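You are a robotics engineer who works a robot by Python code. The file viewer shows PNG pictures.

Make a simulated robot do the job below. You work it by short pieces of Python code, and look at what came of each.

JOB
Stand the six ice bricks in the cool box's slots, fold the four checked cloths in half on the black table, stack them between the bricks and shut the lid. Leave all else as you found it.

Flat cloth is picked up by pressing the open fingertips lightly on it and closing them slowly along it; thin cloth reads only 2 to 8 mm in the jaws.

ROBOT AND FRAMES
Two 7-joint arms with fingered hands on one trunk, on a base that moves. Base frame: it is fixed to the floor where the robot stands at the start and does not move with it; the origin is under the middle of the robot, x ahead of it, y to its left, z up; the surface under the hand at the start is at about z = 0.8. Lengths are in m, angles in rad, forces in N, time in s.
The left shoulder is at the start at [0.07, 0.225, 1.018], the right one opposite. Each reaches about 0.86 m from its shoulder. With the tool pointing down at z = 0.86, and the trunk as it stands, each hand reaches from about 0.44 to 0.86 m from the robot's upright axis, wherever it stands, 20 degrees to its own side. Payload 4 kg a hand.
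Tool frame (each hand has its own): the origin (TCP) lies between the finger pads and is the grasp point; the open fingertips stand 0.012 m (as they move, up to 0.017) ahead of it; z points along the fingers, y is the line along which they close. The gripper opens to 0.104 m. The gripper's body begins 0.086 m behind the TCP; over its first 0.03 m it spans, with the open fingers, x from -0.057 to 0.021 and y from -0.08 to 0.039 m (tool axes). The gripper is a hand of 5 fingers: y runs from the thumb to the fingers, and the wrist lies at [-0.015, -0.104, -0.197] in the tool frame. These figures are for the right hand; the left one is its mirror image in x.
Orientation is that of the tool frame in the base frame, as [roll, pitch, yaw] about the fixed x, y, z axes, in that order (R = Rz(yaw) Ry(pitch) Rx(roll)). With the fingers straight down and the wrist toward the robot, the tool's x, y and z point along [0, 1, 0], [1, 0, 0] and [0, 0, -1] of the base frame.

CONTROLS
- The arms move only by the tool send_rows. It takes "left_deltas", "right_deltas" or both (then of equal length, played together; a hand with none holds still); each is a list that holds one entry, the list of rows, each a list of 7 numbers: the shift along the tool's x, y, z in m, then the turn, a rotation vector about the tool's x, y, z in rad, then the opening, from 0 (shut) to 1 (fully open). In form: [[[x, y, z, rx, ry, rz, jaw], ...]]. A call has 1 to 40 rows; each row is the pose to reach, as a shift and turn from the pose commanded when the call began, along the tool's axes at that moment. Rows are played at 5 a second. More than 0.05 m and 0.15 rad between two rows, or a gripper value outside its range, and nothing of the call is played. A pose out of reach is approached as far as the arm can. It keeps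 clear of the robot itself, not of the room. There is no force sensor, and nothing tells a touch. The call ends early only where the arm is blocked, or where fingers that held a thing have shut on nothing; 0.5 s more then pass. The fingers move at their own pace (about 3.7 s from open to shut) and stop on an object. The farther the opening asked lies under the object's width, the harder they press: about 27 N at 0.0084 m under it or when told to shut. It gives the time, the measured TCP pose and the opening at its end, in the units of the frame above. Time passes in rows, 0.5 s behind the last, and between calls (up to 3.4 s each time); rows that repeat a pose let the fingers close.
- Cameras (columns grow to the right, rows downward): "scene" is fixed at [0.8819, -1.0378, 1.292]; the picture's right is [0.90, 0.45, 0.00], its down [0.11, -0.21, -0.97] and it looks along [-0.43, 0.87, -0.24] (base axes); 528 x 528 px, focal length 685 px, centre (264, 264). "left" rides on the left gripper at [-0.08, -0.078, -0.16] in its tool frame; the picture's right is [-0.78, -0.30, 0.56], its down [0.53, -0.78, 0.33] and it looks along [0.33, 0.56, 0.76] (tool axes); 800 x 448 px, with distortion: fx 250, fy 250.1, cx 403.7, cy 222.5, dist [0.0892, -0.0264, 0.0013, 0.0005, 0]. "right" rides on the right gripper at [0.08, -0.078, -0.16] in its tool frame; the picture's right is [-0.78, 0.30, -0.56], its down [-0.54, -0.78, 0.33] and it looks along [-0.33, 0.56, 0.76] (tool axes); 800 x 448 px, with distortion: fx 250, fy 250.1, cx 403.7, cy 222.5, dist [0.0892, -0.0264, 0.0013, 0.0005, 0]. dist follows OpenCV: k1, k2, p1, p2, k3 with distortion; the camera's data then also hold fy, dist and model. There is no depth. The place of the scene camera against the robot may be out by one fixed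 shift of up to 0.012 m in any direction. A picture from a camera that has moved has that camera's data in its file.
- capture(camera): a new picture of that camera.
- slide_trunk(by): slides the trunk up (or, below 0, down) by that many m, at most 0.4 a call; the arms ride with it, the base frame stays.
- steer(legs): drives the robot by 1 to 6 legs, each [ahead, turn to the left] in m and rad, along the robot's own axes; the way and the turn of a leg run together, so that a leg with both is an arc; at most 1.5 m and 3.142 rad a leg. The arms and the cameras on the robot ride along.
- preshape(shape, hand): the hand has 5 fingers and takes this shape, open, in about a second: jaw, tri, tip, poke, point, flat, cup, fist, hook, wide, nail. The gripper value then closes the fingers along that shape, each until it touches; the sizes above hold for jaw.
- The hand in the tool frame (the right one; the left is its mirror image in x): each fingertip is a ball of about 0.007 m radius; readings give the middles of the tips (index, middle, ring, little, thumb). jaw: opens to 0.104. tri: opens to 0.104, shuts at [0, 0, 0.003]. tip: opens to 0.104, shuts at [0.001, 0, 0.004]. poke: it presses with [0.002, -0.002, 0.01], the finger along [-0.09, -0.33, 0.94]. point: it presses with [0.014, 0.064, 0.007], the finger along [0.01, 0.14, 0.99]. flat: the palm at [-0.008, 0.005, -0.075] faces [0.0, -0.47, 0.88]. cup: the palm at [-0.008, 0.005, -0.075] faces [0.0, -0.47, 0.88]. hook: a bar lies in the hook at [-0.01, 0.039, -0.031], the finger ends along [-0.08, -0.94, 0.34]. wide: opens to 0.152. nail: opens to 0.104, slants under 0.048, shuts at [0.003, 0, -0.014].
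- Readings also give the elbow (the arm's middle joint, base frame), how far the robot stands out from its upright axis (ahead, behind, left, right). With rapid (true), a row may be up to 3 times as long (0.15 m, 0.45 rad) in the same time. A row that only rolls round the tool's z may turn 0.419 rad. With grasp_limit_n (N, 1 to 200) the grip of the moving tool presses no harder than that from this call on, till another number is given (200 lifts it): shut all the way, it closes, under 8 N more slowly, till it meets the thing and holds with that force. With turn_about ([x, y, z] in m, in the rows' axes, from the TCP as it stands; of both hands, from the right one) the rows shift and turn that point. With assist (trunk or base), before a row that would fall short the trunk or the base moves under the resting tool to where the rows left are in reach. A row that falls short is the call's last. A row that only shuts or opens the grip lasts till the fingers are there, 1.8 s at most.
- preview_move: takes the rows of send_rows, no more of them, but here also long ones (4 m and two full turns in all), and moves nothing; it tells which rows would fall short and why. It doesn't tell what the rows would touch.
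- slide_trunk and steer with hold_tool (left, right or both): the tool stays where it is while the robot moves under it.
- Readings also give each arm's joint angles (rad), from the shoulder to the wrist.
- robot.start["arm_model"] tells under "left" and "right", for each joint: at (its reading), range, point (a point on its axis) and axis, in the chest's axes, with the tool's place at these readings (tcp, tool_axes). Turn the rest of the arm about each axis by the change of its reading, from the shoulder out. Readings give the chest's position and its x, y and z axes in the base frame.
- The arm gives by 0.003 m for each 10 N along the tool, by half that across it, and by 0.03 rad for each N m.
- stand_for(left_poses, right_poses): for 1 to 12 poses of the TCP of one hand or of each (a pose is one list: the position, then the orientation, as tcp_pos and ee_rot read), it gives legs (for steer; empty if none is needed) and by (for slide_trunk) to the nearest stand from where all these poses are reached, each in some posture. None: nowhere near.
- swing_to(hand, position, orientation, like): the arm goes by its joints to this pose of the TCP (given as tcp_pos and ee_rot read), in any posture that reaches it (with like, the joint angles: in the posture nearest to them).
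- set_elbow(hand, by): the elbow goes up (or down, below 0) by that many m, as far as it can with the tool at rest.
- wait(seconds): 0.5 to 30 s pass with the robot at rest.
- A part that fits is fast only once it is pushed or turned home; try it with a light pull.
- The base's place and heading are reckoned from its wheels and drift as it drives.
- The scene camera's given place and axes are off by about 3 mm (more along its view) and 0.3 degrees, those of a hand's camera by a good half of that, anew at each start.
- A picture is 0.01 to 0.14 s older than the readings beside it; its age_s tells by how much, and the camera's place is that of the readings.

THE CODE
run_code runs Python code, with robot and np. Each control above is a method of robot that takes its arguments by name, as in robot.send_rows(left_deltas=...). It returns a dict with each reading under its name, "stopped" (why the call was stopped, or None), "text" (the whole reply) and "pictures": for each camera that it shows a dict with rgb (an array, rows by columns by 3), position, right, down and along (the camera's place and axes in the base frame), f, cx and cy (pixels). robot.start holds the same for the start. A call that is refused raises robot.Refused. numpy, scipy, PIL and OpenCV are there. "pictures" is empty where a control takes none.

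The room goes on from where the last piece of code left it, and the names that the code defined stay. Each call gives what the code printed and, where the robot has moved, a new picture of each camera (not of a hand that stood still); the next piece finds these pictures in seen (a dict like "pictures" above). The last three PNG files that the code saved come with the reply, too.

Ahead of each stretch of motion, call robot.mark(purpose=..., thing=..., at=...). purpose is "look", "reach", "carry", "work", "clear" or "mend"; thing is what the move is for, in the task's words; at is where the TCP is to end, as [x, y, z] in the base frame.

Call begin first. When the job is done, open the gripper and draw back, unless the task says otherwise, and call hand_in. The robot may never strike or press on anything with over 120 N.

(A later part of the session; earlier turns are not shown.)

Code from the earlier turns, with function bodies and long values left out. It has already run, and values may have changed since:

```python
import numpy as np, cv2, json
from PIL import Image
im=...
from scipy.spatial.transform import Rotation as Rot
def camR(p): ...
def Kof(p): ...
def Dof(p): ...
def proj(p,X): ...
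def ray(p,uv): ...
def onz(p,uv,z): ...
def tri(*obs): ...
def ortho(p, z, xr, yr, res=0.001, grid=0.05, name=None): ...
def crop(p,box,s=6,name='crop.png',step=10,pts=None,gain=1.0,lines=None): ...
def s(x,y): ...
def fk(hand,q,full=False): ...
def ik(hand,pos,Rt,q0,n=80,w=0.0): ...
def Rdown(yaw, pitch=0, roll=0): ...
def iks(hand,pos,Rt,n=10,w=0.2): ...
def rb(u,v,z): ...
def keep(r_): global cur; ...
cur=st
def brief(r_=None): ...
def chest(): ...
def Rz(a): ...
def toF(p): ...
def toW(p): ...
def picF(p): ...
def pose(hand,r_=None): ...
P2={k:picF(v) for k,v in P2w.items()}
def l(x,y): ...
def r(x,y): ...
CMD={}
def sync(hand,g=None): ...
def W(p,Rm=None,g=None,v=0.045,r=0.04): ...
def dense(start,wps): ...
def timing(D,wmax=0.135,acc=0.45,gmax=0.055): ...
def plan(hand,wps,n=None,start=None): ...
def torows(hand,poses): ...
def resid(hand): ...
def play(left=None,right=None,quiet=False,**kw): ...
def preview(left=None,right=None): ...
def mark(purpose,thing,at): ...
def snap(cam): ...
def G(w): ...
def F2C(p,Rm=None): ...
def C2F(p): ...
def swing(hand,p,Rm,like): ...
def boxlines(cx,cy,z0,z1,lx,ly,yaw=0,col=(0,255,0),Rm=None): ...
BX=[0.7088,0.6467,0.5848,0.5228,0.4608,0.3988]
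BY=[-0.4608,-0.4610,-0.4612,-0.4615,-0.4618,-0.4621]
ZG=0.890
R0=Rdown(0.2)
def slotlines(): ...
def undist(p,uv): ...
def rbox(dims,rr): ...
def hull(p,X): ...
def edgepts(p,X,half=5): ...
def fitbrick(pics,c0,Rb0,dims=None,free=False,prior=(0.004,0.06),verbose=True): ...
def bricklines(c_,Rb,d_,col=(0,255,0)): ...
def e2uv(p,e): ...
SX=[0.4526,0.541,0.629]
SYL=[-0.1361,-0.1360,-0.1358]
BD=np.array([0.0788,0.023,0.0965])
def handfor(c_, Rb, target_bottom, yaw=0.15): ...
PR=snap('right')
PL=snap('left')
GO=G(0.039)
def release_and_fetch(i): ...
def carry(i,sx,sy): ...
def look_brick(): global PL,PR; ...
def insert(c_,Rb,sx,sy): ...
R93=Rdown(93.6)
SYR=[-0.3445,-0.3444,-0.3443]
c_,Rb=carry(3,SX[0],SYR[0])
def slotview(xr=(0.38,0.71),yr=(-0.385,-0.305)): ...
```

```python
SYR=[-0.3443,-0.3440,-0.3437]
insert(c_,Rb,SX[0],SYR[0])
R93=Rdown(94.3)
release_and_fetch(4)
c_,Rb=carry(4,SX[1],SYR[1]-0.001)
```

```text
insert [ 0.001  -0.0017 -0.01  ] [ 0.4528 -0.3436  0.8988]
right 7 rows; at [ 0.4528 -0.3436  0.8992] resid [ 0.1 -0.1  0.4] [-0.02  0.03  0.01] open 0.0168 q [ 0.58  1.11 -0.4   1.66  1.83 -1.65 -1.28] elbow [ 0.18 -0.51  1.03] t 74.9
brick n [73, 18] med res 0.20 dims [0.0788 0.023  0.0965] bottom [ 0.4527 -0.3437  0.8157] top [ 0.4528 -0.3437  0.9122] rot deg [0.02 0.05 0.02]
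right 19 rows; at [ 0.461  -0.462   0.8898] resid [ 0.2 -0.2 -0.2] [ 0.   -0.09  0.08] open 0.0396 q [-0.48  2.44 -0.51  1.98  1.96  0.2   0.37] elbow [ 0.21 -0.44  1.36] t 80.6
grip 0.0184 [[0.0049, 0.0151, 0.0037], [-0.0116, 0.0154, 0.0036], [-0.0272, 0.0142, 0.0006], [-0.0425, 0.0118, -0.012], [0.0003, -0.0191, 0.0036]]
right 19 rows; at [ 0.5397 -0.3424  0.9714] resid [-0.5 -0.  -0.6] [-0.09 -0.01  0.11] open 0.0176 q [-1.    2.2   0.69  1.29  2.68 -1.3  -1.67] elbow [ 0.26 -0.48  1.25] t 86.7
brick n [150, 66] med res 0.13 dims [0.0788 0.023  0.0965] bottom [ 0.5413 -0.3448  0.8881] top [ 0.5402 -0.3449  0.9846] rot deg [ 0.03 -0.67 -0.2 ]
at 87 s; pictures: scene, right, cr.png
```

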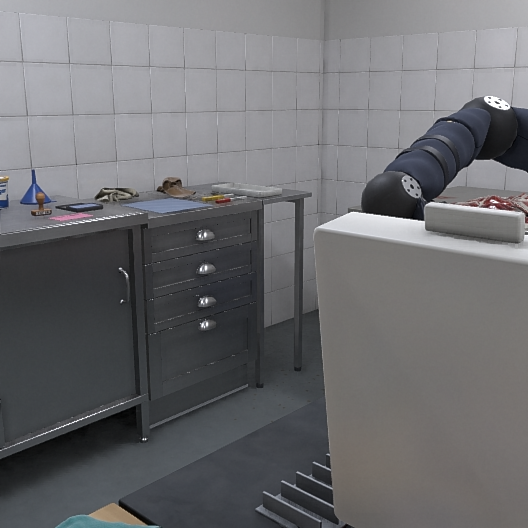

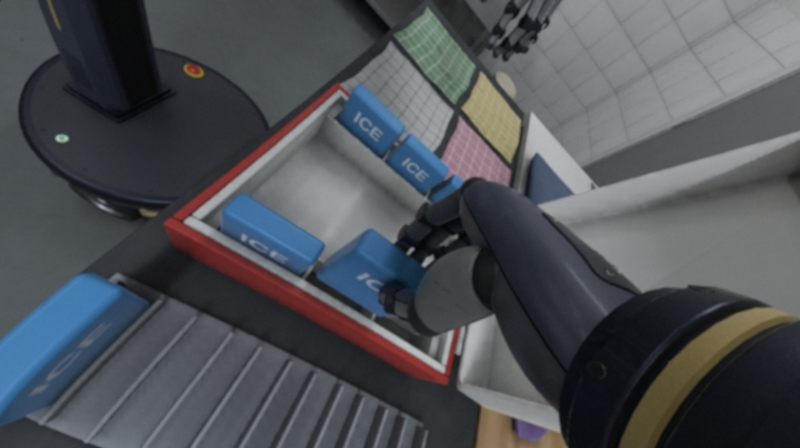

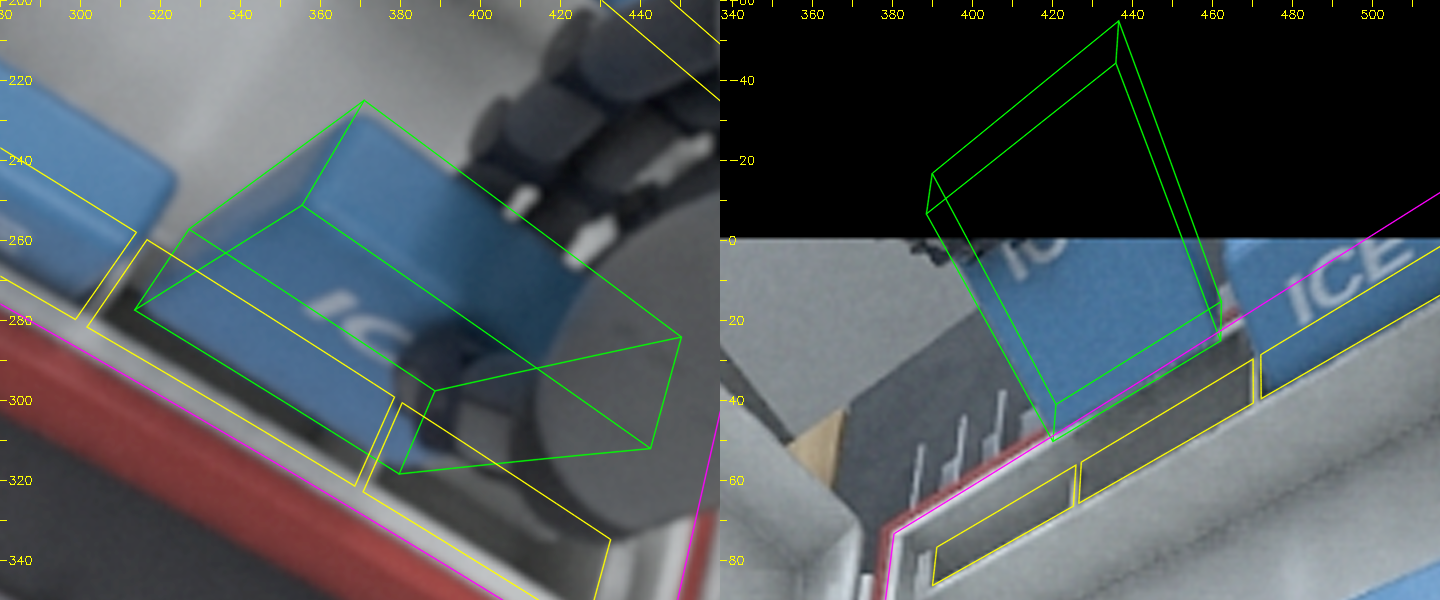

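```python
h1,Rh=handfor(c_,Rb,[SX[1],SYR[1],0.878]); h2,_=handfor(c_,Rb,[SX[1],SYR[1],0.8148])
ps=plan('right',[W(h1,Rh,v=0.008,r=0),W(h1-[0,0,0.03],v=0.012,r=0),W(h2,v=0.018)])
preview(right=ps)
i=5
ps2=ps+plan('right',[W(h2+[0,0,0.062],r=0.025,v=0.035),W([BX[i],BY[i],0.952],R0,r=0.02),W([BX[i],BY[i],ZG],v=0.02)],start=ps[-1])
preview(right=ps2)
hov=np.array([SX[2],SYR[2],0.972])
ps3=ps2+plan('right',[W([BX[i],BY[i],1.012],r=0.02),W([hov[0],hov[1],1.012],R93,r=0.015),W(hov-[0,0,0.073],v=0.03)],start=ps2[-1])
preview(right=ps3);
for pp,RR in (([BX[5],BY[5],0.89],R0),([SX[2],SYR[2],0.9],R93),([SX[2],SYR[2],1.01],R93),([SX[1],SYR[1],0.96],R93)):
    print(pp)
    for q,m,el in iks('right',*F2C(pp,RR),16): print('   ',np.round(q,2),round(m,2),np.round(C2F(el),2))
```

```text
every row is in reach
right fingertips at the last pose, as now bent (base frame): [[0.799, -0.268, 0.895], [0.795, -0.284, 0.895], [0.791, -0.301, 0.898], [0.787, -0.315, 0.91], [0.765, -0.267, 0.896]]
every row is in reach
right fingertips at the last pose, as now bent (base frame): [[0.704, -0.119, 0.886], [0.688, -0.114, 0.886], [0.672, -0.109, 0.89], [0.658, -0.103, 0.902], [0.707, -0.084, 0.887]]
right hand would fall short: row 36, 37, 38, 39, 40 (row 36: joint 1, 5 at its end (1 is at the shoulder); short by 0.005 m and 0.035 rad; another posture of the arm reaches the last pose; with assist the robot looks for a place from which the rows are in reach)
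right fingertips at the last pose, as now bent (base frame): [[0.775, -0.353, 0.895], [0.771, -0.369, 0.895], [0.767, -0.385, 0.899], [0.762, -0.4, 0.911], [0.74, -0.352, 0.896]]
[0.3988, -0.4621, 0.89]
    [ 0.63  1.94 -1.08  2.14 -1.92  0.47 -2.55] 0.37 [ 0.03 -0.54  1.24]
    [ 1.12  1.89 -1.43  2.15  1.23 -0.64  0.47] 0.37 [ 0.01 -0.54  1.19]
    [-0.44  0.89  0.72  2.15  1.05 -1.37  0.09] 0.37 [ 0.01 -0.49  0.96]
    [-0.23  2.35 -0.71  2.14  2.23  0.18 -0.08] 0.22 [ 0.15 -0.47  1.36]
    [-0.33  2.44 -0.71  2.15 -1.12 -0.29 -2.94] 0.06 [ 0.17 -0.44  1.37]
    [ 1.2  -0.15  1.49  2.15 -0.61 -1.95 -1.73] 0.06 [ 0.38 -0.18  1.03]
    [-0.66  1.02  0.79  2.14 -2.03  1.2  -2.95] 0.05 [-0.   -0.51  1.01]
[0.629, -0.3437, 0.9]
    [ 1.49  0.7  -1.59  0.63 -0.91  1.57  1.42] 0.44 [ 0.34 -0.41  1.13]
    [ 1.24  0.61 -0.72  0.63 -1.61  1.79  1.49] 0.22 [ 0.35 -0.39  1.07]
    [1.53 0.09 1.71 0.63 1.96 1.9  0.85] 0.1 [ 0.4  -0.26  1.13]
[0.629, -0.3437, 1.01]
    [ 1.58  0.68 -1.26  0.62 -1.17  1.8   1.58] 0.21 [ 0.35 -0.41  1.15]
    [ 1.53  0.67 -1.12  0.62  1.86 -1.84 -1.55] 0.17 [ 0.35 -0.41  1.15]
    [1.84 0.14 2.12 0.62 1.44 1.89 0.93] 0.12 [ 0.39 -0.28  1.22]
[0.541, -0.344, 0.96]
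    [ 1.66  1.07 -1.68  1.28 -0.88  1.47  1.69] 0.54 [ 0.26 -0.5   1.16]
    [ 1.32  1.04 -1.13  1.28 -1.12  1.62  1.78] 0.39 [ 0.26 -0.49  1.11]
    [ 1.14  0.98 -0.83  1.28  1.87 -1.73 -1.31] 0.28 [ 0.27 -0.48  1.08]
    [2.03 0.   2.29 1.28 1.19 1.67 0.53] 0.27 [ 0.38 -0.23  1.28]
    [-0.96  2.28  0.51  1.28 -0.32  1.25  1.37] 0.2 [ 0.27 -0.46  1.26]
    [-1.09  2.17  0.8   1.28  2.61 -1.31 -1.64] 0.07 [ 0.26 -0.48  1.23]
at 87 s; pictures: scene
```

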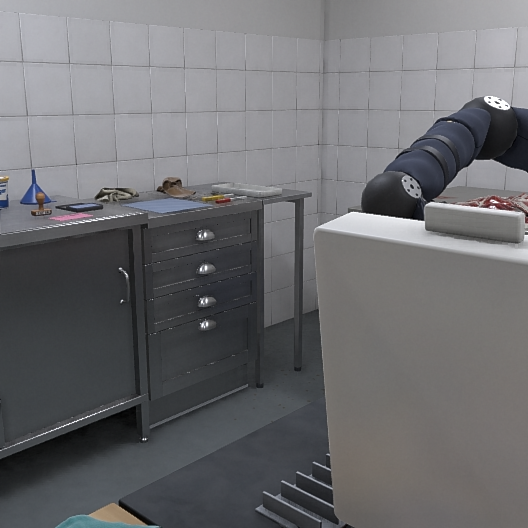

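```python
for ro in(-6,-10,-15):
    Ra=Rdown(0.2,0,ro); Rb_=Rdown(94,0,ro)
    ps2=ps+plan('right',[W(h2+[0,0,0.062],r=0.025,v=0.035),W([BX[i],BY[i],0.952],Ra,r=0.02),W([BX[i],BY[i],ZG],v=0.02)],start=ps[-1])
    ps3=ps2+plan('right',[W([BX[i],BY[i],1.012],r=0.02),W([hov[0],hov[1],1.012],Rb_,r=0.015),W(hov-[0,0,0.073],v=0.03)],start=ps2[-1])
    print(ro); preview(right=ps3);
```

```text
-6
right hand would fall short: row 38, 39, 40 (row 38: joint 1, 5 at its end (1 is at the shoulder); short by 0.059 m and 0.0 rad; another posture of the arm reaches the last pose; with assist the robot looks for a place from which the rows are in reach)
right fingertips at the last pose, as now bent (base frame): [[0.775, -0.354, 0.894], [0.771, -0.369, 0.896], [0.767, -0.385, 0.902], [0.762, -0.398, 0.915], [0.74, -0.352, 0.896]]
-10
right hand would fall short: row 38, 39, 40 (row 38: joint 1, 5 at its end (1 is at the shoulder); short by 0.03 m and 0.0 rad; another posture of the arm reaches the last pose; with assist the robot looks for a place from which the rows are in reach)
right fingertips at the last pose, as now bent (base frame): [[0.775, -0.354, 0.894], [0.771, -0.369, 0.897], [0.767, -0.385, 0.904], [0.763, -0.397, 0.918], [0.74, -0.353, 0.896]]
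-15
right hand would fall short: row 38, 39, 40 (row 38: joint 1, 5 at its end (1 is at the shoulder); short by 0.008 m and 0.0 rad; another posture of the arm reaches the last pose; with assist the robot looks for a place from which the rows are in reach)
right fingertips at the last pose, as now bent (base frame): [[0.775, -0.355, 0.894], [0.771, -0.37, 0.898], [0.767, -0.385, 0.906], [0.763, -0.395, 0.922], [0.74, -0.353, 0.896]]
at 87 s; pictures: scene
```

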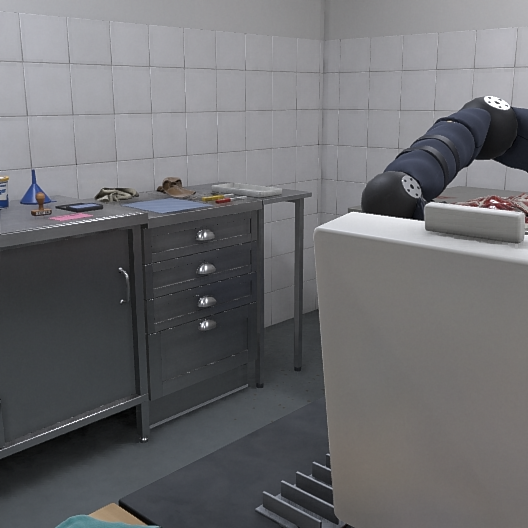

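```python
insert(c_,Rb,SX[1],SYR[1])
def jpath(hand,q0,q1,n=7):
    for s_ in np.linspace(0,1,n):
        p,Rm,pts,_=fk(hand,q0+(q1-q0)*s_,True); print('   ',np.round(C2F(p),3),'z',np.round(Rm[:,2],2),'y',np.round(Rm[:,1],2),'wrist',np.round(C2F(pts[5]),2),'elbow',np.round(C2F(pts[3]),2))
qa,e,_=ik('right',*F2C([SX[1],SYR[1],0.97],R93),cur['right_joint angles'])
for seed in([-0.44,0.89,0.72,2.15,1.05,-1.37,0.09],[0.1,1.3,0.0,2.15,1.3,-1.1,0.3],[0.6,1.6,-0.7,2.15,1.3,-0.8,0.4]):
    qb,e,pts=ik('right',*F2C([BX[5],BY[5],0.97],R0),seed); print(qb,e); jpath('right',qa,qb)
```

```text
insert [ 0.0007  0.0009 -0.0101] [ 0.5409 -0.3415  0.8987]
right 7 rows; at [ 0.5408 -0.3419  0.899 ] resid [-0.  -0.4  0.3] [-0.05  0.01 -0.35] open 0.018 q [-1.16  2.23  0.68  1.26  2.71 -1.19 -1.77] elbow [ 0.28 -0.47  1.22] t 88.5
brick n [61, 29] med res 0.24 dims [0.0788 0.023  0.0965] bottom [ 0.5423 -0.3451  0.817 ] top [ 0.5422 -0.3451  0.9135] rot deg [-0.02 -0.03  0.05]
[-0.3685  1.0318  0.8403  2.162   1.1989 -1.534   0.1777] 6.435034473295681e-07
    [ 0.541 -0.344  0.97 ] z [ 0. -0. -1.] y [-0.05  1.   -0.  ] wrist [ 0.56 -0.45  1.17] elbow [ 0.26 -0.47  1.25]
    [ 0.491 -0.391  0.974] z [-0.11 -0.08 -0.99] y [ 0.14  0.99 -0.1 ] wrist [ 0.52 -0.48  1.18] elbow [ 0.21 -0.51  1.23]
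    [ 0.449 -0.425  0.972] z [-0.19 -0.14 -0.97] y [ 0.34  0.92 -0.2 ] wrist [ 0.47 -0.5   1.18] elbow [ 0.16 -0.54  1.2 ]
    [ 0.419 -0.447  0.968] z [-0.23 -0.16 -0.96] y [ 0.55  0.79 -0.26] wrist [ 0.42 -0.51  1.18] elbow [ 0.11 -0.55  1.16]
    [ 0.402 -0.458  0.963] z [-0.22 -0.14 -0.97] y [ 0.76  0.59 -0.26] wrist [ 0.38 -0.51  1.18] elbow [ 0.08 -0.55  1.11]
    [ 0.396 -0.462  0.962] z [-0.15 -0.08 -0.99] y [ 0.93  0.32 -0.16] wrist [ 0.33 -0.49  1.17] elbow [ 0.05 -0.54  1.06]
    [ 0.399 -0.462  0.97 ] z [ 0.  0. -1.] y [ 1.   -0.02  0.  ] wrist [ 0.29 -0.48  1.17] elbow [ 0.04 -0.51  1.  ]
[-0.4182  1.0537  0.8632  2.162   1.2147 -1.5011  0.1902] 5.838231882576148e-09
    [ 0.541 -0.344  0.97 ] z [ 0. -0. -1.] y [-0.05  1.   -0.  ] wrist [ 0.56 -0.45  1.17] elbow [ 0.26 -0.47  1.25]
    [ 0.492 -0.389  0.972] z [-0.11 -0.08 -0.99] y [ 0.14  0.99 -0.1 ] wrist [ 0.52 -0.48  1.18] elbow [ 0.21 -0.51  1.23]
    [ 0.451 -0.422  0.97 ] z [-0.19 -0.14 -0.97] y [ 0.34  0.92 -0.19] wrist [ 0.47 -0.5   1.18] elbow [ 0.16 -0.54  1.2 ]
    [ 0.422 -0.443  0.966] z [-0.23 -0.15 -0.96] y [ 0.55  0.79 -0.26] wrist [ 0.42 -0.5   1.18] elbow [ 0.12 -0.55  1.16]
    [ 0.404 -0.455  0.962] z [-0.22 -0.13 -0.97] y [ 0.77  0.59 -0.25] wrist [ 0.38 -0.5   1.18] elbow [ 0.08 -0.55  1.12]
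    [ 0.398 -0.46   0.962] z [-0.15 -0.08 -0.99] y [ 0.93  0.32 -0.16] wrist [ 0.33 -0.49  1.17] elbow [ 0.05 -0.54  1.06]
    [ 0.399 -0.462  0.97 ] z [-0.  0. -1.] y [ 1.   -0.02  0.  ] wrist [ 0.29 -0.48  1.17] elbow [ 0.03 -0.52  1.01]
[ 0.6058  2.0853 -0.8661  2.1619  1.5972 -0.5669  0.3641] 5.326823996499205e-08
    [ 0.541 -0.344  0.97 ] z [ 0. -0. -1.] y [-0.05  1.   -0.  ] wrist [ 0.56 -0.45  1.17] elbow [ 0.26 -0.47  1.25]
    [ 0.516 -0.401  0.982] z [-0.09 -0.23 -0.97] y [ 0.23  0.94 -0.25] wrist [ 0.53 -0.46  1.2 ] elbow [ 0.23 -0.48  1.28]
    [ 0.487 -0.452  0.994] z [-0.17 -0.35 -0.92] y [ 0.51  0.77 -0.38] wrist [ 0.48 -0.47  1.22] elbow [ 0.18 -0.49  1.31]
    [ 0.456 -0.489  0.998] z [-0.21 -0.36 -0.91] y [ 0.74  0.55 -0.39] wrist [ 0.43 -0.49  1.22] elbow [ 0.14 -0.5   1.32]
    [ 0.428 -0.505  0.993] z [-0.2  -0.3  -0.93] y [ 0.9   0.33 -0.3 ] wrist [ 0.38 -0.49  1.21] elbow [ 0.09 -0.51  1.32]
    [ 0.408 -0.497  0.981] z [-0.13 -0.18 -0.98] y [ 0.98  0.14 -0.15] wrist [ 0.33 -0.49  1.19] elbow [ 0.04 -0.51  1.3 ]
    [ 0.399 -0.462  0.97 ] z [-0.  0. -1.] y [ 1.   -0.02  0.  ] wrist [ 0.29 -0.48  1.17] elbow [ 0.01 -0.52  1.28]
at 89 s; pictures: scene, right
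```

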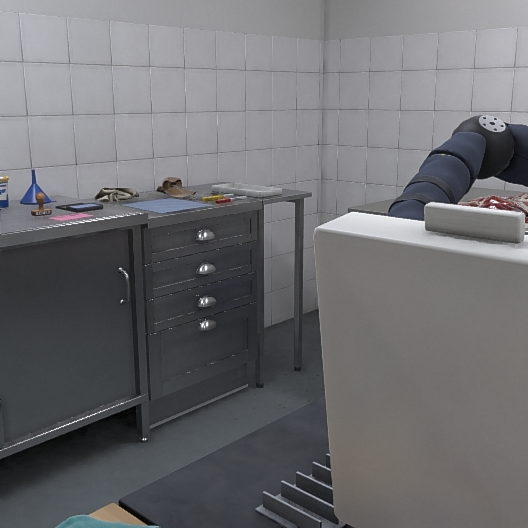

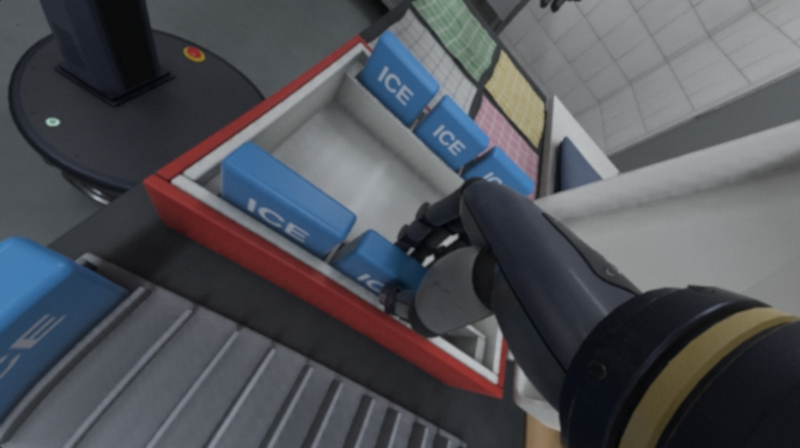

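```python
qb,e,pts=ik('right',*F2C([BX[5],BY[5],0.97],R0),[-0.2,0.9,0.65,2.15,1.05,-1.5,0.09]); print(qb)
p0,R0_,_=CMD['right']
mark('clear','ice brick',p0+[0,0,0.075])
play(right=[(p0+[0,0,0.001],R0_,GO)],quiet=True)
play(right=plan('right',[W(p0+[-0.002,0,0.076],v=0.04)]))
mark('reach','ice brick',[BX[5],BY[5],ZG])
swing('right',[BX[5],BY[5],0.97],R0,qb)
i=5
ps2=plan('right',[W([BX[i],BY[i],ZG],v=0.025)])
ps3=ps2+plan('right',[W([BX[i],BY[i],1.012],r=0.02),W([hov[0],hov[1],1.012],R93,r=0.015),W(hov-[0,0,0.073],v=0.03)],start=ps2[-1])
preview(right=ps3);
```

```text
[-0.2136  0.951   0.7811  2.162   1.14   -1.6479  0.1294]
right 4 rows; at [ 0.5393 -0.3422  0.9746] resid [ 0.4 -0.7 -0.1] [-0.11 -0.11  0.17] open 0.038 q [-0.99  2.22  0.67  1.27  2.7  -1.31 -1.68] elbow [ 0.27 -0.47  1.25] t 91.3
right at [ 0.3989 -0.4619  0.9697] resid [ 0.1  0.2 -0.3] [-0.11 -0.21  0.02] [-0.42  1.05  0.87  2.17  1.21 -1.5   0.19] 94.1 [1.2507, 0.1665, 1.1474]
every row is in reach
right fingertips at the last pose, as now bent (base frame): [[0.787, -0.355, 0.895], [0.783, -0.371, 0.895], [0.781, -0.387, 0.899], [0.78, -0.402, 0.911], [0.733, -0.352, 0.896]]
at 94 s; pictures: scene, right
```

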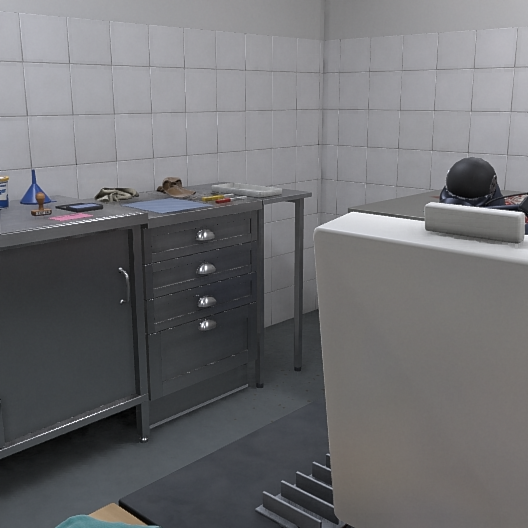

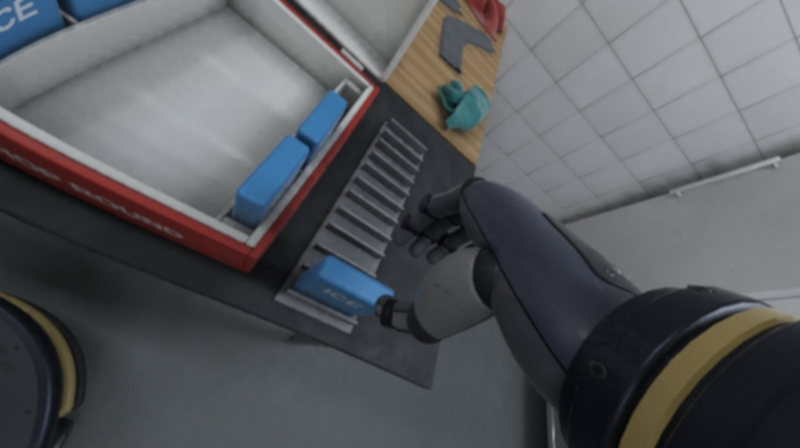

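```python
play(right=ps2)
play(right=[(ps2[-1][0],R0,0.0)],grasp_limit_n=15,quiet=True)
print('grip',cur['right_gripper_width'],cur['right_fingertips'])
assert 0.011<cur['right_gripper_width']<0.024
ps3=plan('right',[W([BX[i],BY[i],1.012],r=0.02),W([hov[0],hov[1],1.012],R93,r=0.015),W(hov-[0,0,0.073],v=0.03)])
pv=preview(right=ps3)
if 'every row' in pv['text']: c_,Rb=carry(5,SX[2],SYR[2]-0.001)
```

```text
right 5 rows; at [ 0.3989 -0.4624  0.8892] resid [ 0.1 -0.3 -0.8] [-0.11 -0.09  0.02] open 0.038 q [-0.48  0.92  0.73  2.14  1.06 -1.33  0.11] elbow [ 0.01 -0.49  0.97] t 95.5
grip 0.018 [[0.0058, 0.0165, 0.0043], [-0.0101, 0.0148, 0.0039], [-0.0283, 0.0141, 0.0009], [-0.0435, 0.0136, -0.0114], [0.0004, -0.0174, 0.0022]]
every row is in reach
right fingertips at the last pose, as now bent (base frame): [[0.776, -0.353, 0.895], [0.772, -0.369, 0.895], [0.768, -0.386, 0.898], [0.764, -0.4, 0.911], [0.742, -0.351, 0.896]]
right 19 rows; at [ 0.6282 -0.3417  0.9715] resid [ 0.   0.4 -0.5] [0.01 0.12 0.11] open 0.0168 q [ 1.33  0.6  -0.65  0.67  1.48 -1.91 -1.55] elbow [ 0.35 -0.39  1.1 ] t 101.8
brick n [0, 77] med res 0.09 dims [0.0788 0.023  0.0965] bottom [ 0.6282 -0.3422  0.8887] top [ 0.6268 -0.3419  0.9852] rot deg [-0.21 -0.85  1.38]
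at 102 s; pictures: scene, right, cr.png
```

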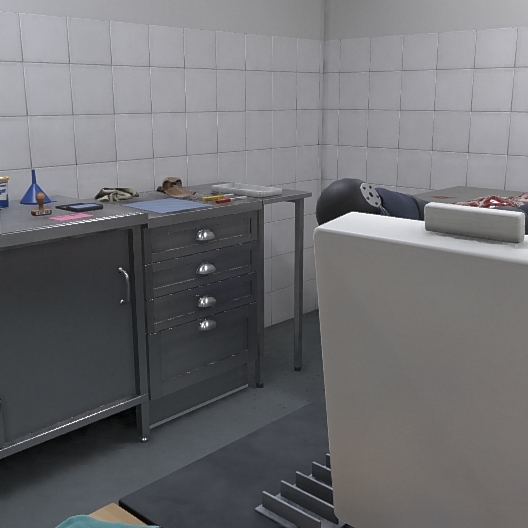

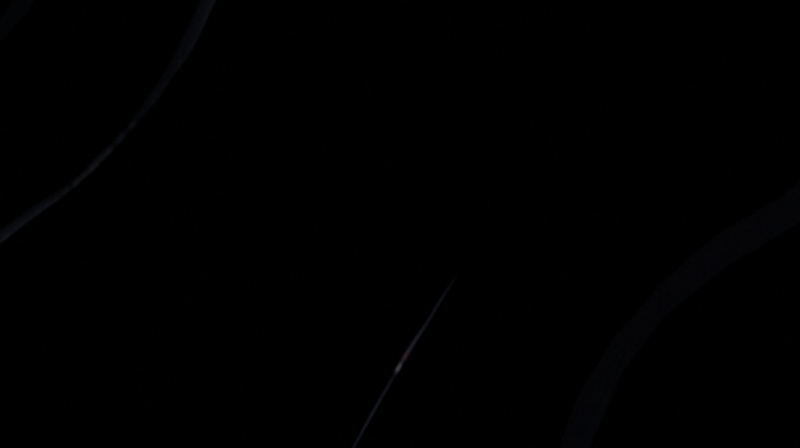

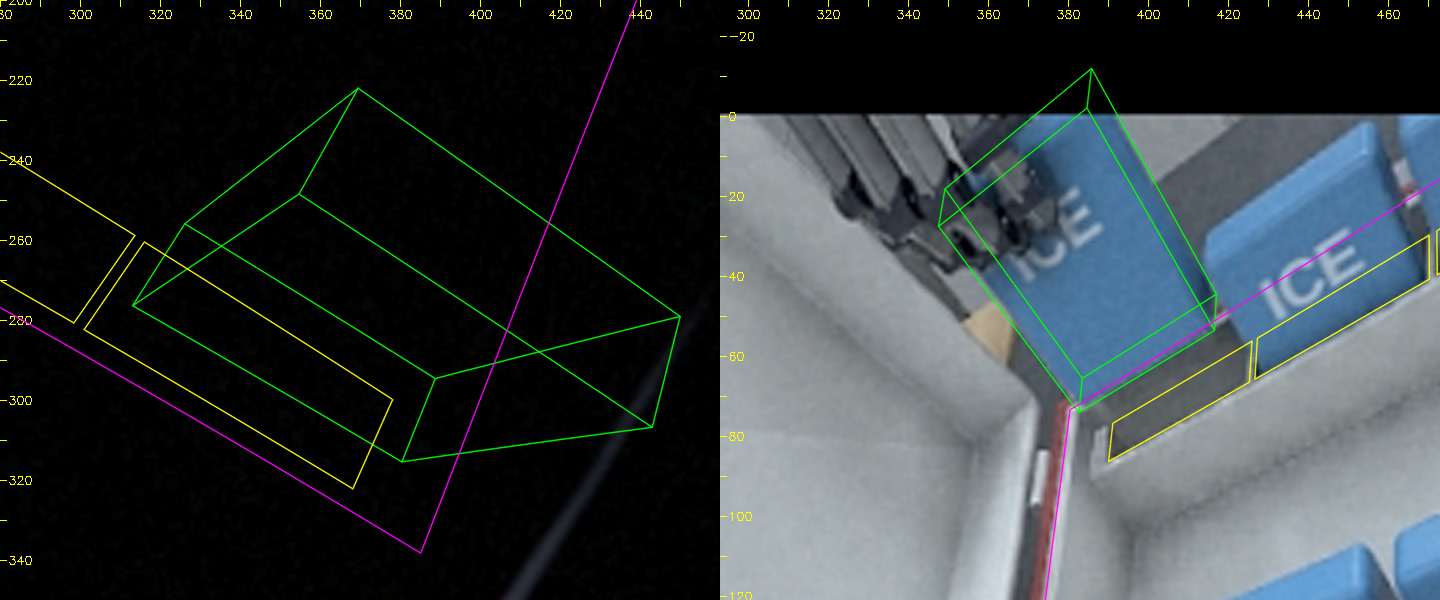

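```python
print(cur['right_fingertips'])
Rb=Rot.from_rotvec(np.radians([0,-0.6,0.8])).as_matrix()
insert(c_,Rb,SX[2],SYR[2])
PL=snap('left')
crop(PL,(340,0,600,210),4,'cl.png');
```

```text
[[0.0058, 0.0165, 0.0043], [-0.0101, 0.0148, 0.0039], [-0.0282, 0.0141, -0.0002], [-0.0435, 0.0136, -0.0114], [0.0, -0.0189, 0.0032]]
insert [ 0.0018 -0.0017 -0.0107] [ 0.63   -0.3438  0.8981]
right 7 rows; at [ 0.6301 -0.3435  0.8991] resid [0.1 0.3 1. ] [ 0.05  0.03 -0.04] open 0.0168 q [ 1.23  0.58 -0.64  0.61  1.46 -1.81 -1.65] elbow [ 0.35 -0.39  1.07] t 103.6
brick n [63, 27] med res 0.18 dims [0.0788 0.023  0.0965] bottom [ 0.6306 -0.3456  0.8166] top [ 0.6306 -0.3456  0.9131] rot deg [-0.03 -0.03  0.01]
at 104 s; pictures: scene, right, cl.png
```

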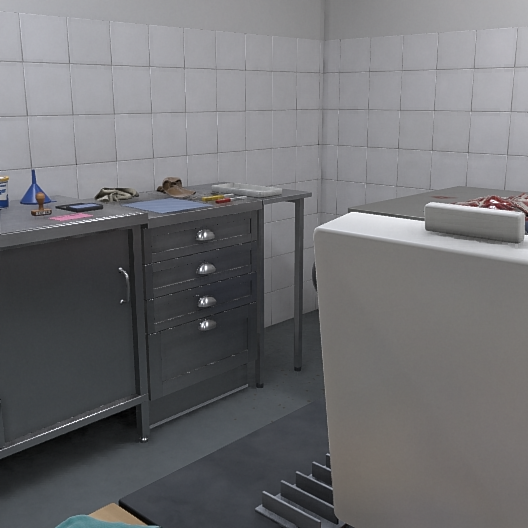

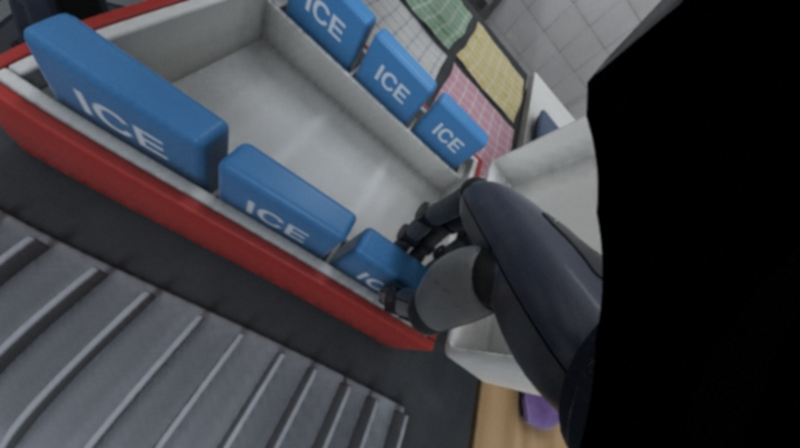

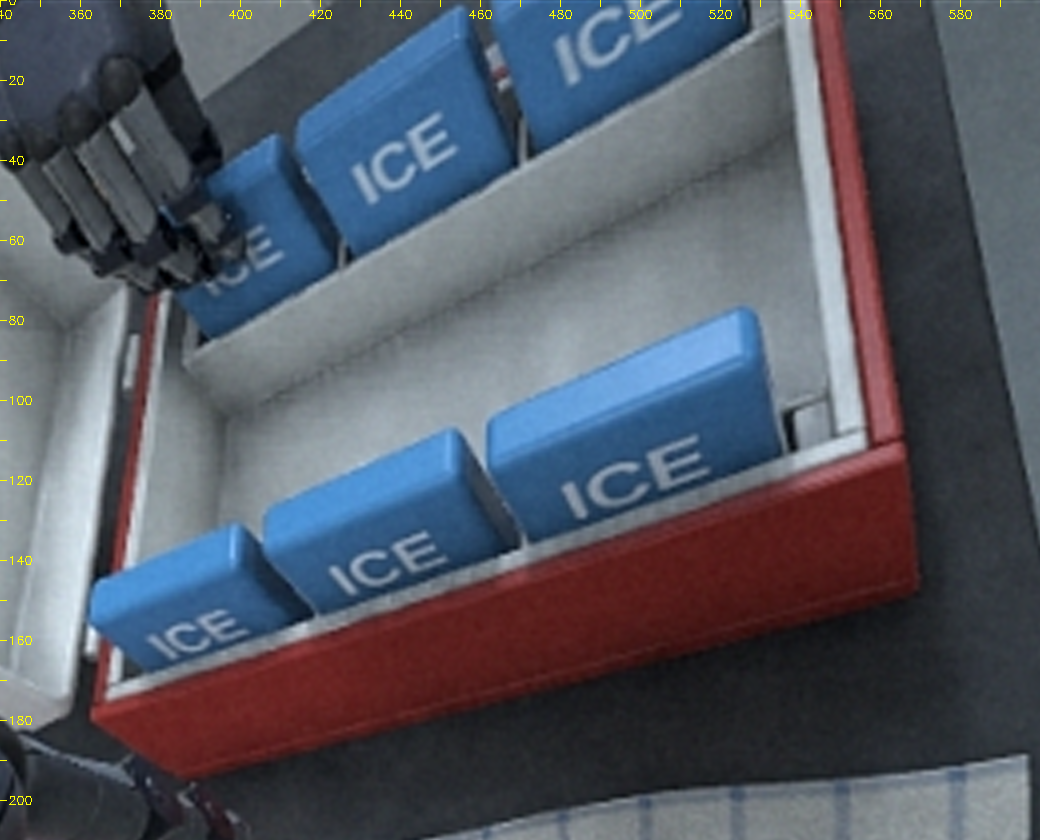

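```python
PL=snap('left')
def gray(im): 
    g=im.astype(np.float32)[...,0]; return cv2.GaussianBlur(g,(0,0),1.5)-cv2.GaussianBlur(g,(0,0),8)
def zscan(pa,pb,xr,yr,zs=np.arange(0.795,0.815,0.0005)):
    sc=[]
    for z in zs:
        a=gray(ortho(pa,z,xr,yr,0.001,0)); b=gray(ortho(pb,z,xr,yr,0.001,0)); sc.append((a*b).sum()/np.sqrt((a*a).sum()*(b*b).sum()))
    return zs[np.argmax(sc)],max(sc)
for xr in((0.42,0.50),(0.50,0.57),(0.61,0.68)):
    for yr in((-0.03,0.04),(0.03,0.10)): print(xr,yr,zscan(PL,P2['right'],xr,yr))
ortho(PL,0.803,(0.33,0.85),(-0.12,0.40),0.0005,0.05,'o.png');
```

```text
(0.42, 0.5) (-0.03, 0.04) (np.float64(0.803999999999999), np.float32(0.90283674))
(0.42, 0.5) (0.03, 0.1) (np.float64(0.8029999999999992), np.float32(0.414096))
(0.5, 0.57) (-0.03, 0.04) (np.float64(0.803999999999999), np.float32(0.86519927))
(0.5, 0.57) (0.03, 0.1) (np.float64(0.803999999999999), np.float32(0.8645261))
(0.61, 0.68) (-0.03, 0.04) (np.float64(0.8049999999999989), np.float32(0.70568025))
(0.61, 0.68) (0.03, 0.1) (np.float64(0.795), np.float32(0.45810485))
at 104 s; pictures: o.png
```

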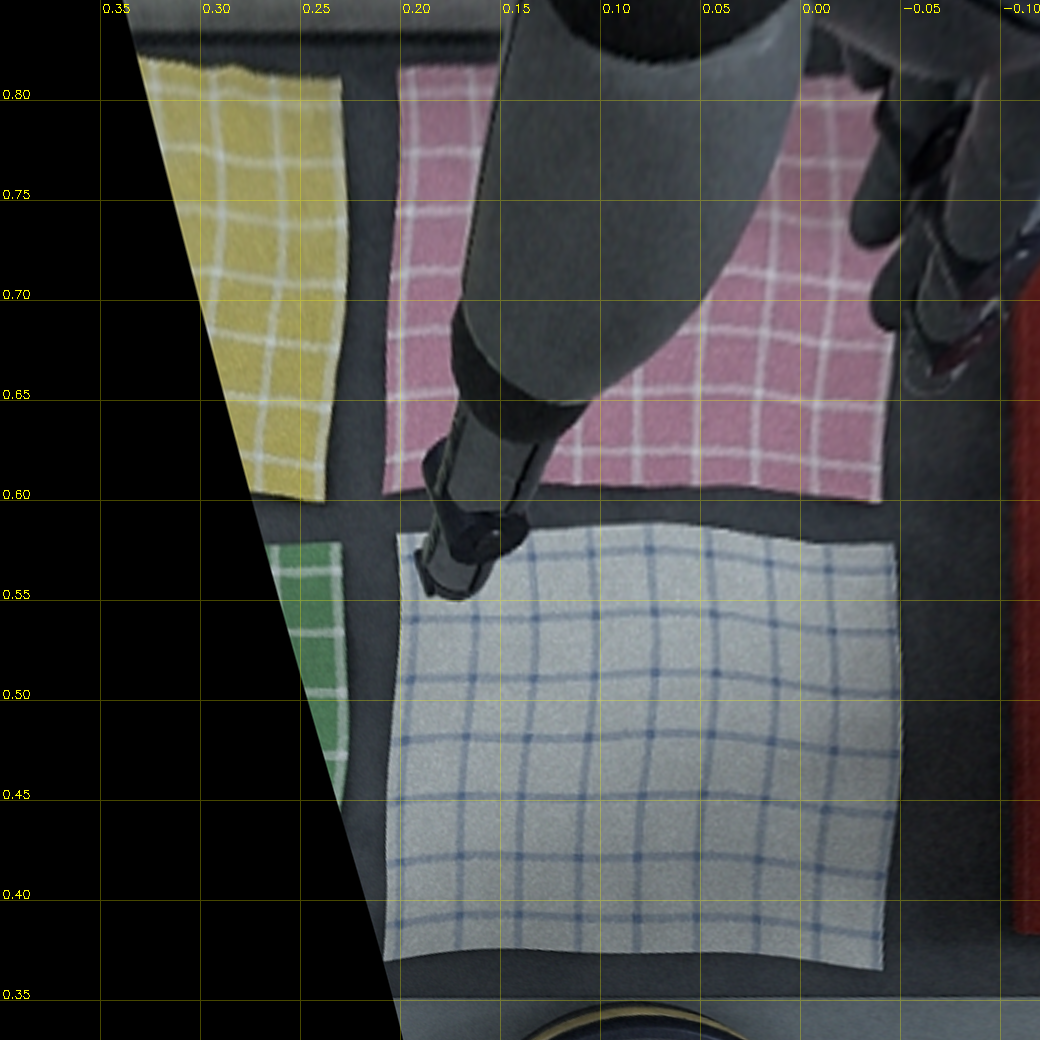

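```python
import matplotlib; matplotlib.use('Agg'); import matplotlib.pyplot as plt
pics=[snap('left') for _ in range(4)]
PLa=dict(pics[0]); PLa['rgb']=np.mean([p_['rgb'] for p_ in pics],0).astype(np.uint8)
res=0.00025
im=ortho(PLa,0.804,(0.355,0.595),(-0.06,0.22),res,0).astype(float).mean(2)
def cross(pr):
    a,b=pr[:6].mean(),pr[-6:].mean(); k=np.where((pr[:-1]-(a+b)/2)*(pr[1:]-(a+b)/2)<=0)[0]
    if not len(k): return np.nan
    k=k[0]; return k+((a+b)/2-pr[k])/(pr[k+1]-pr[k]+1e-9)
ys=0.22-np.arange(im.shape[1])*res; xs=0.595-np.arange(im.shape[0])*res
near=np.array([0.355+res*(1+cross(im[::-1,j][:110])) for j in range(im.shape[1])])
far=np.array([0.595-res*cross(im[:85,j]) for j in range(im.shape[1])])
rt=np.array([-0.06+res*(1+cross(im[i,::-1][:100])) for i in range(im.shape[0])])
lf=np.array([0.22-res*cross(im[i,:110]) for i in range(im.shape[0])])
f,ax=plt.subplots(4,1,figsize=(14,12))
for a_,(t_,v_,lo,hi) in zip(ax,((ys,near,0.362,0.379),(ys,far,0.575,0.591),(xs,rt,-0.053,-0.038),(xs,lf,0.198,0.212))): a_.plot(t_,v_,'.',ms=2); a_.set_ylim(lo,hi); a_.grid()
plt.tight_layout(); plt.savefig('e.png',dpi=90)
crop(PLa,(420,170,670,448),4.5,'cl.png');
```

```text
Traceback (most recent call last):
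  File "code33", line 2, in <module>
    import matplotlib; matplotlib.use('Agg'); import matplotlib.pyplot as plt
    ^^^^^^^^^^^^^^^^^
ModuleNotFoundError: No module named 'matplotlib'
at 104 s; pictures: none, as the robot has not moved
```

```python
pics=[snap('left') for _ in range(4)]
PLa=dict(pics[0]); PLa['rgb']=np.mean([p_['rgb'] for p_ in pics],0).astype(np.uint8)
res=0.00025
im=ortho(PLa,0.804,(0.355,0.595),(-0.06,0.22),res,0).astype(float).mean(2)
def cross(pr):
    a,b=pr[:6].mean(),pr[-6:].mean(); k=np.where((pr[:-1]-(a+b)/2)*(pr[1:]-(a+b)/2)<=0)[0]
    if not len(k): return np.nan
    k=k[0]; return k+((a+b)/2-pr[k])/(pr[k+1]-pr[k]+1e-9)
ys=0.22-np.arange(im.shape[1])*res; xs=0.595-np.arange(im.shape[0])*res
near=np.array([0.355+res*(1+cross(im[::-1,j][:110])) for j in range(im.shape[1])])
far=np.array([0.595-res*cross(im[:85,j]) for j in range(im.shape[1])])
rt=np.array([-0.06+res*(1+cross(im[i,::-1][:100])) for i in range(im.shape[0])])
lf=np.array([0.22-res*cross(im[i,:110]) for i in range(im.shape[0])])
rows_=[]
for t_,v_,lo,hi in ((ys,near,0.362,0.379),(ys,far,0.575,0.591),(xs,rt,-0.053,-0.038),(xs,lf,0.198,0.212)):
    cv=np.full((260,1140,3),255,np.uint8)
    for k,(t,v) in enumerate(zip(t_,v_)):
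        if abs(t/0.02-round(t/0.02))<0.005: cv2.line(cv,(k,0),(k,260),(210,210,210),1); cv2.putText(cv,f'{t:.2f}',(k+2,12),0,0.4,(0,0,0),1)
        if np.isfinite(v) and lo<v<hi: cv2.circle(cv,(k,int(259*(hi-v)/(hi-lo))),1,(200,0,0),-1)
    cv[-1]=0; rows_.append(cv)
Image.fromarray(np.vstack(rows_)).save('e.png')
crop(PLa,(420,170,670,448),4.5,'cl.png');
brief()
```

```text
clock 103.6
  left_tcp_pos [1.2132, -0.3388, 1.0001]
  left_ee_rot [-3.138, -0.002, -1.368]
  left_gripper_width 0.1036
  left_joint angles [1.246, 0.696, -0.991, 1.899, 1.459, -1.349, -0.035]
  right_tcp_pos [0.7592, -0.3568, 0.8991]
  right_ee_rot [3.14, -0.011, 1.379]
  right_gripper_width 0.0168
  right_joint angles [1.229, 0.581, -0.644, 0.606, 1.456, -1.812, -1.649]
  robot x, y, heading [1.2538, 0.1664, -1.803]
  chest position [1.251, 0.1664, 1.1476]
at 104 s; pictures: e.png, cl.png
```

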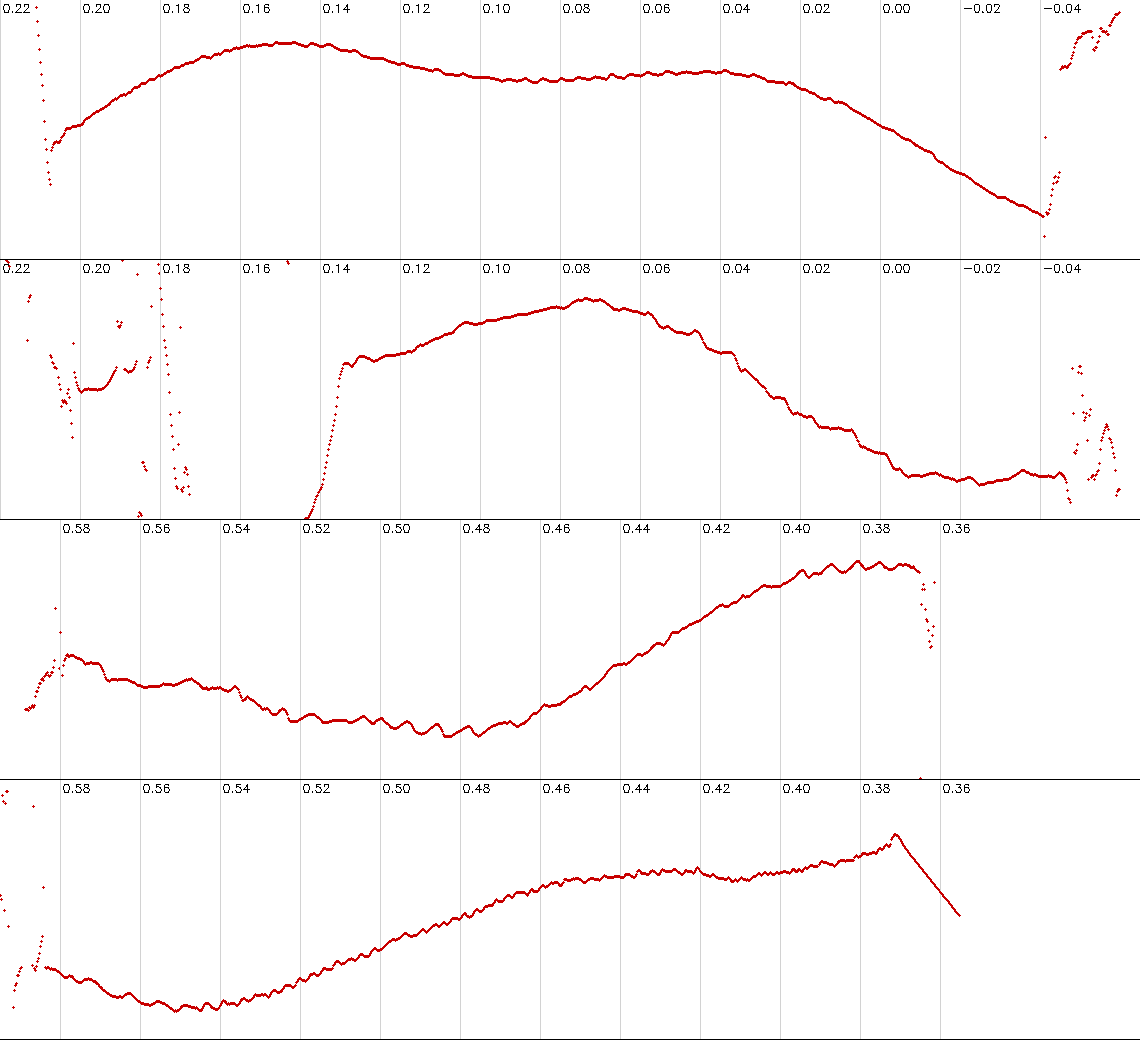

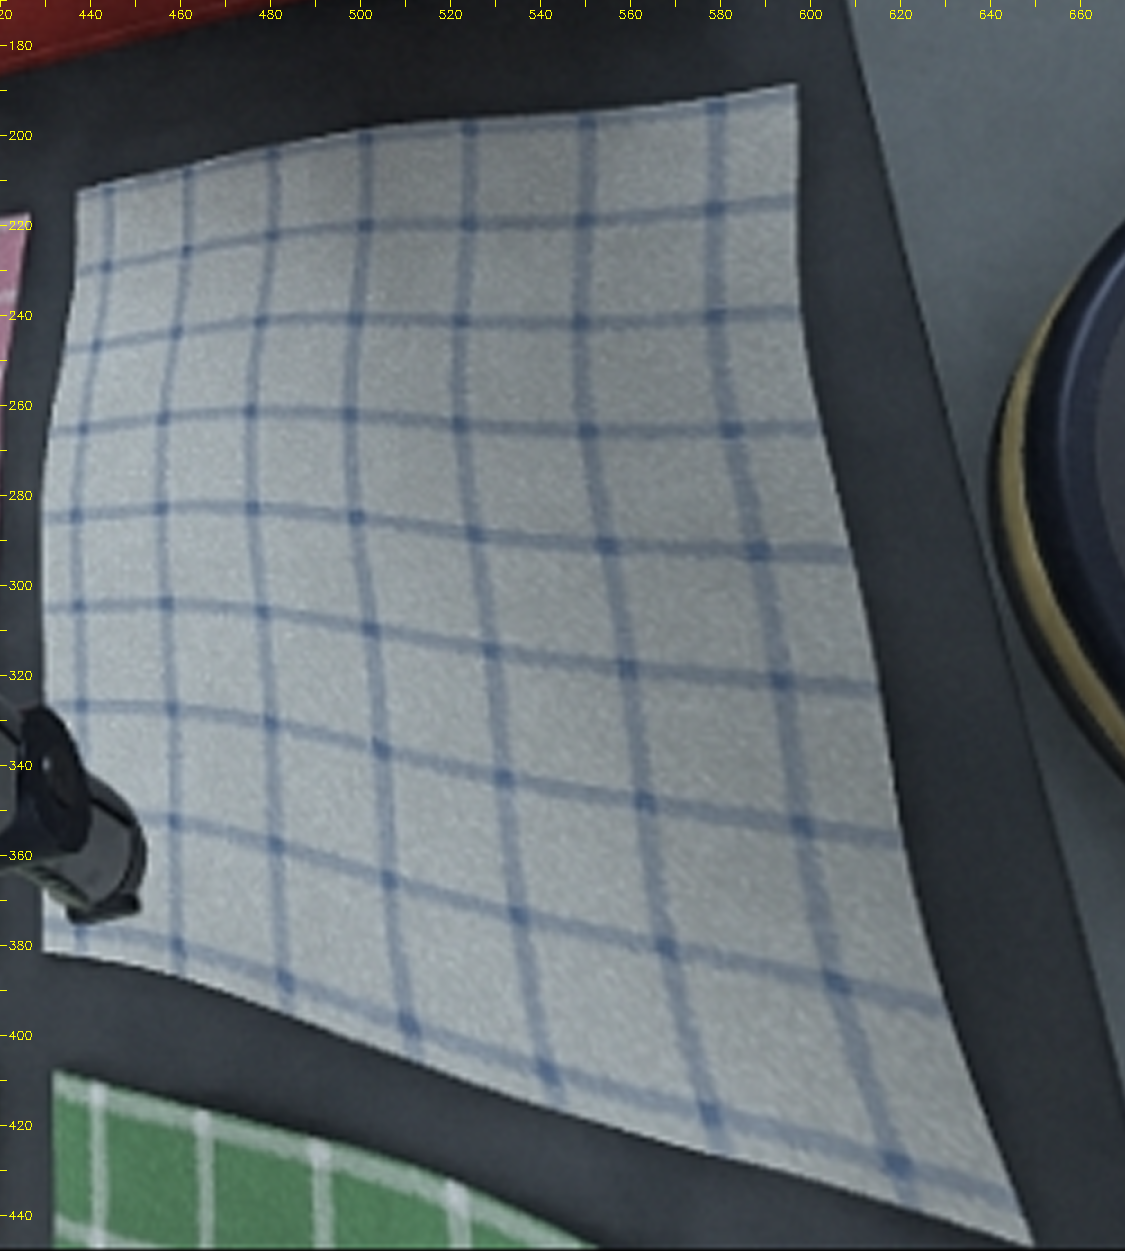

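```python
import time
sync('left',1.0)
def plan2(wl,wr,sl=None,sr=None):
    n=max(len(plan('left',wl,start=sl)),len(plan('right',wr,start=sr)))
    return plan('left',wl,n,sl),plan('right',wr,n,sr)
RL=Rdown(-90,1.4); RR=Rdown(90,1.4); GP=G(0.06)
p0,R0_,_=CMD['right']
sr=[p0+[0,0,0.001],R0_,GO]
pl=np.array([0.560,0.076,0.813]); pr=np.array([0.396,0.083,0.813])
wr=[W(p0+[-0.003,0,0.065],r=0.025,v=0.035),W([0.43,-0.07,0.97],RR,GP,r=0.06),W(pr+[0,0,0.045],r=0.025),W(pr+[0,0,0.012],v=0.02,r=0),W(pr,v=0.006)]
wl=[W(pl+[0,0,0.06],RL,GP,r=0.03),W(pl+[0,0,0.012],v=0.02,r=0),W(pl,v=0.006)]
al,ar=plan2(wl,wr,None,sr); print(len(al))
preview(left=al,right=ar)
bl,br=plan2([W(pl+[0,0,0.13]),W(pl+[0,0.03,0.12]),W(pl+[0,-0.09,0.005])],[W(pr+[0,0,0.13]),W(pr+[0,0.03,0.12]),W(pr+[0,-0.09,0.005])],al[-1],ar[-1])
preview(left=al+bl,right=ar+br);
for h_,pp,R_ in (('right',pr,RR),('left',pl,RL),('right',pr+[0,0.27,0],RR),('left',pl+[0,0.27,0],RL)):
    q,e,pts=ik(h_,*F2C(pp,R_),cur[h_+'_joint angles'],80,0.1); print(h_,np.round(q,2),round(e,4),np.round(C2F(pts[3]),2))
```

```text
19
every row is in reach
left fingertips at the last pose, as now bent (base frame): [[1.128, -0.374, 0.812], [1.123, -0.39, 0.811], [1.118, -0.406, 0.815], [1.117, -0.422, 0.834], [1.24, -0.409, 0.81]]
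right fingertips at the last pose, as now bent (base frame): [[1.248, -0.236, 0.809], [1.243, -0.252, 0.809], [1.237, -0.268, 0.813], [1.232, -0.283, 0.825], [1.213, -0.233, 0.81]]
every row is in reach
left fingertips at the last pose, as now bent (base frame): [[1.041, -0.351, 0.817], [1.036, -0.367, 0.816], [1.031, -0.384, 0.82], [1.03, -0.399, 0.839], [1.153, -0.387, 0.815]]
right fingertips at the last pose, as now bent (base frame): [[1.161, -0.213, 0.814], [1.156, -0.229, 0.814], [1.15, -0.246, 0.818], [1.145, -0.26, 0.83], [1.125, -0.21, 0.815]]
right [ 0.83  0.35 -1.17  1.87  1.1  -1.18 -0.28] 0.0 [ 0.32 -0.31  0.94]
left [ 1.03  0.48 -1.1   1.32  1.6  -1.21 -0.97] 0.0 [0.32 0.37 1.  ]
right [ 1.11 -0.38 -1.45  0.93  1.21 -0.91 -0.26] 0.0457 [ 0.34 -0.08  1.02]
left [ 0.99  0.82 -0.93  1.03  1.81 -1.49 -1.53] 0.0 [0.27 0.46 1.03]
at 104 s; pictures: scene
```

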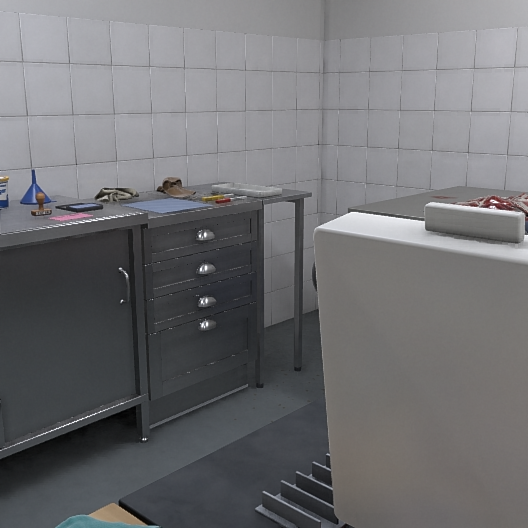

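```python
print(cur['clock'],CMD['right'][0],CMD['right'][2])
mark('clear','ice brick',p0+[0,0,0.06])
play(right=[tuple(sr)],quiet=True)
mark('reach','white checked cloth',pr)
play(left=al,right=ar)
print(cur['left_fingertips']); print(cur['right_fingertips'])
```

```text
103.6 [ 0.63   -0.3438  0.8981] 0.0
left 19 rows; at [0.5594 0.0756 0.8131] resid [-0.6 -0.4  0.1] [-0.12  0.11  0.21] open 0.0604 q [ 1.    0.47 -1.06  1.32  1.57 -1.24 -0.96] elbow [0.32 0.37 0.99] t 109.1
right 19 rows; at [0.3954 0.0827 0.8138] resid [-0.6 -0.3  0.8] [0.12 0.   0.12] open 0.0608 q [ 0.74  0.31 -1.07  1.87  1.05 -1.26 -0.33] elbow [ 0.3  -0.3   0.92] t 109.1
[[-0.0058, 0.0375, 0.0041], [0.0111, 0.0381, 0.004], [0.0263, 0.0365, -0.0001], [0.0419, 0.0397, -0.0119], [0.0005, -0.038, 0.0025]]
[[0.0054, 0.0373, 0.0044], [-0.0111, 0.0375, 0.0035], [-0.0276, 0.0374, 0.0006], [-0.0431, 0.0387, -0.012], [-0.0002, -0.0377, 0.0029]]
at 109 s; pictures: scene, right, left
```

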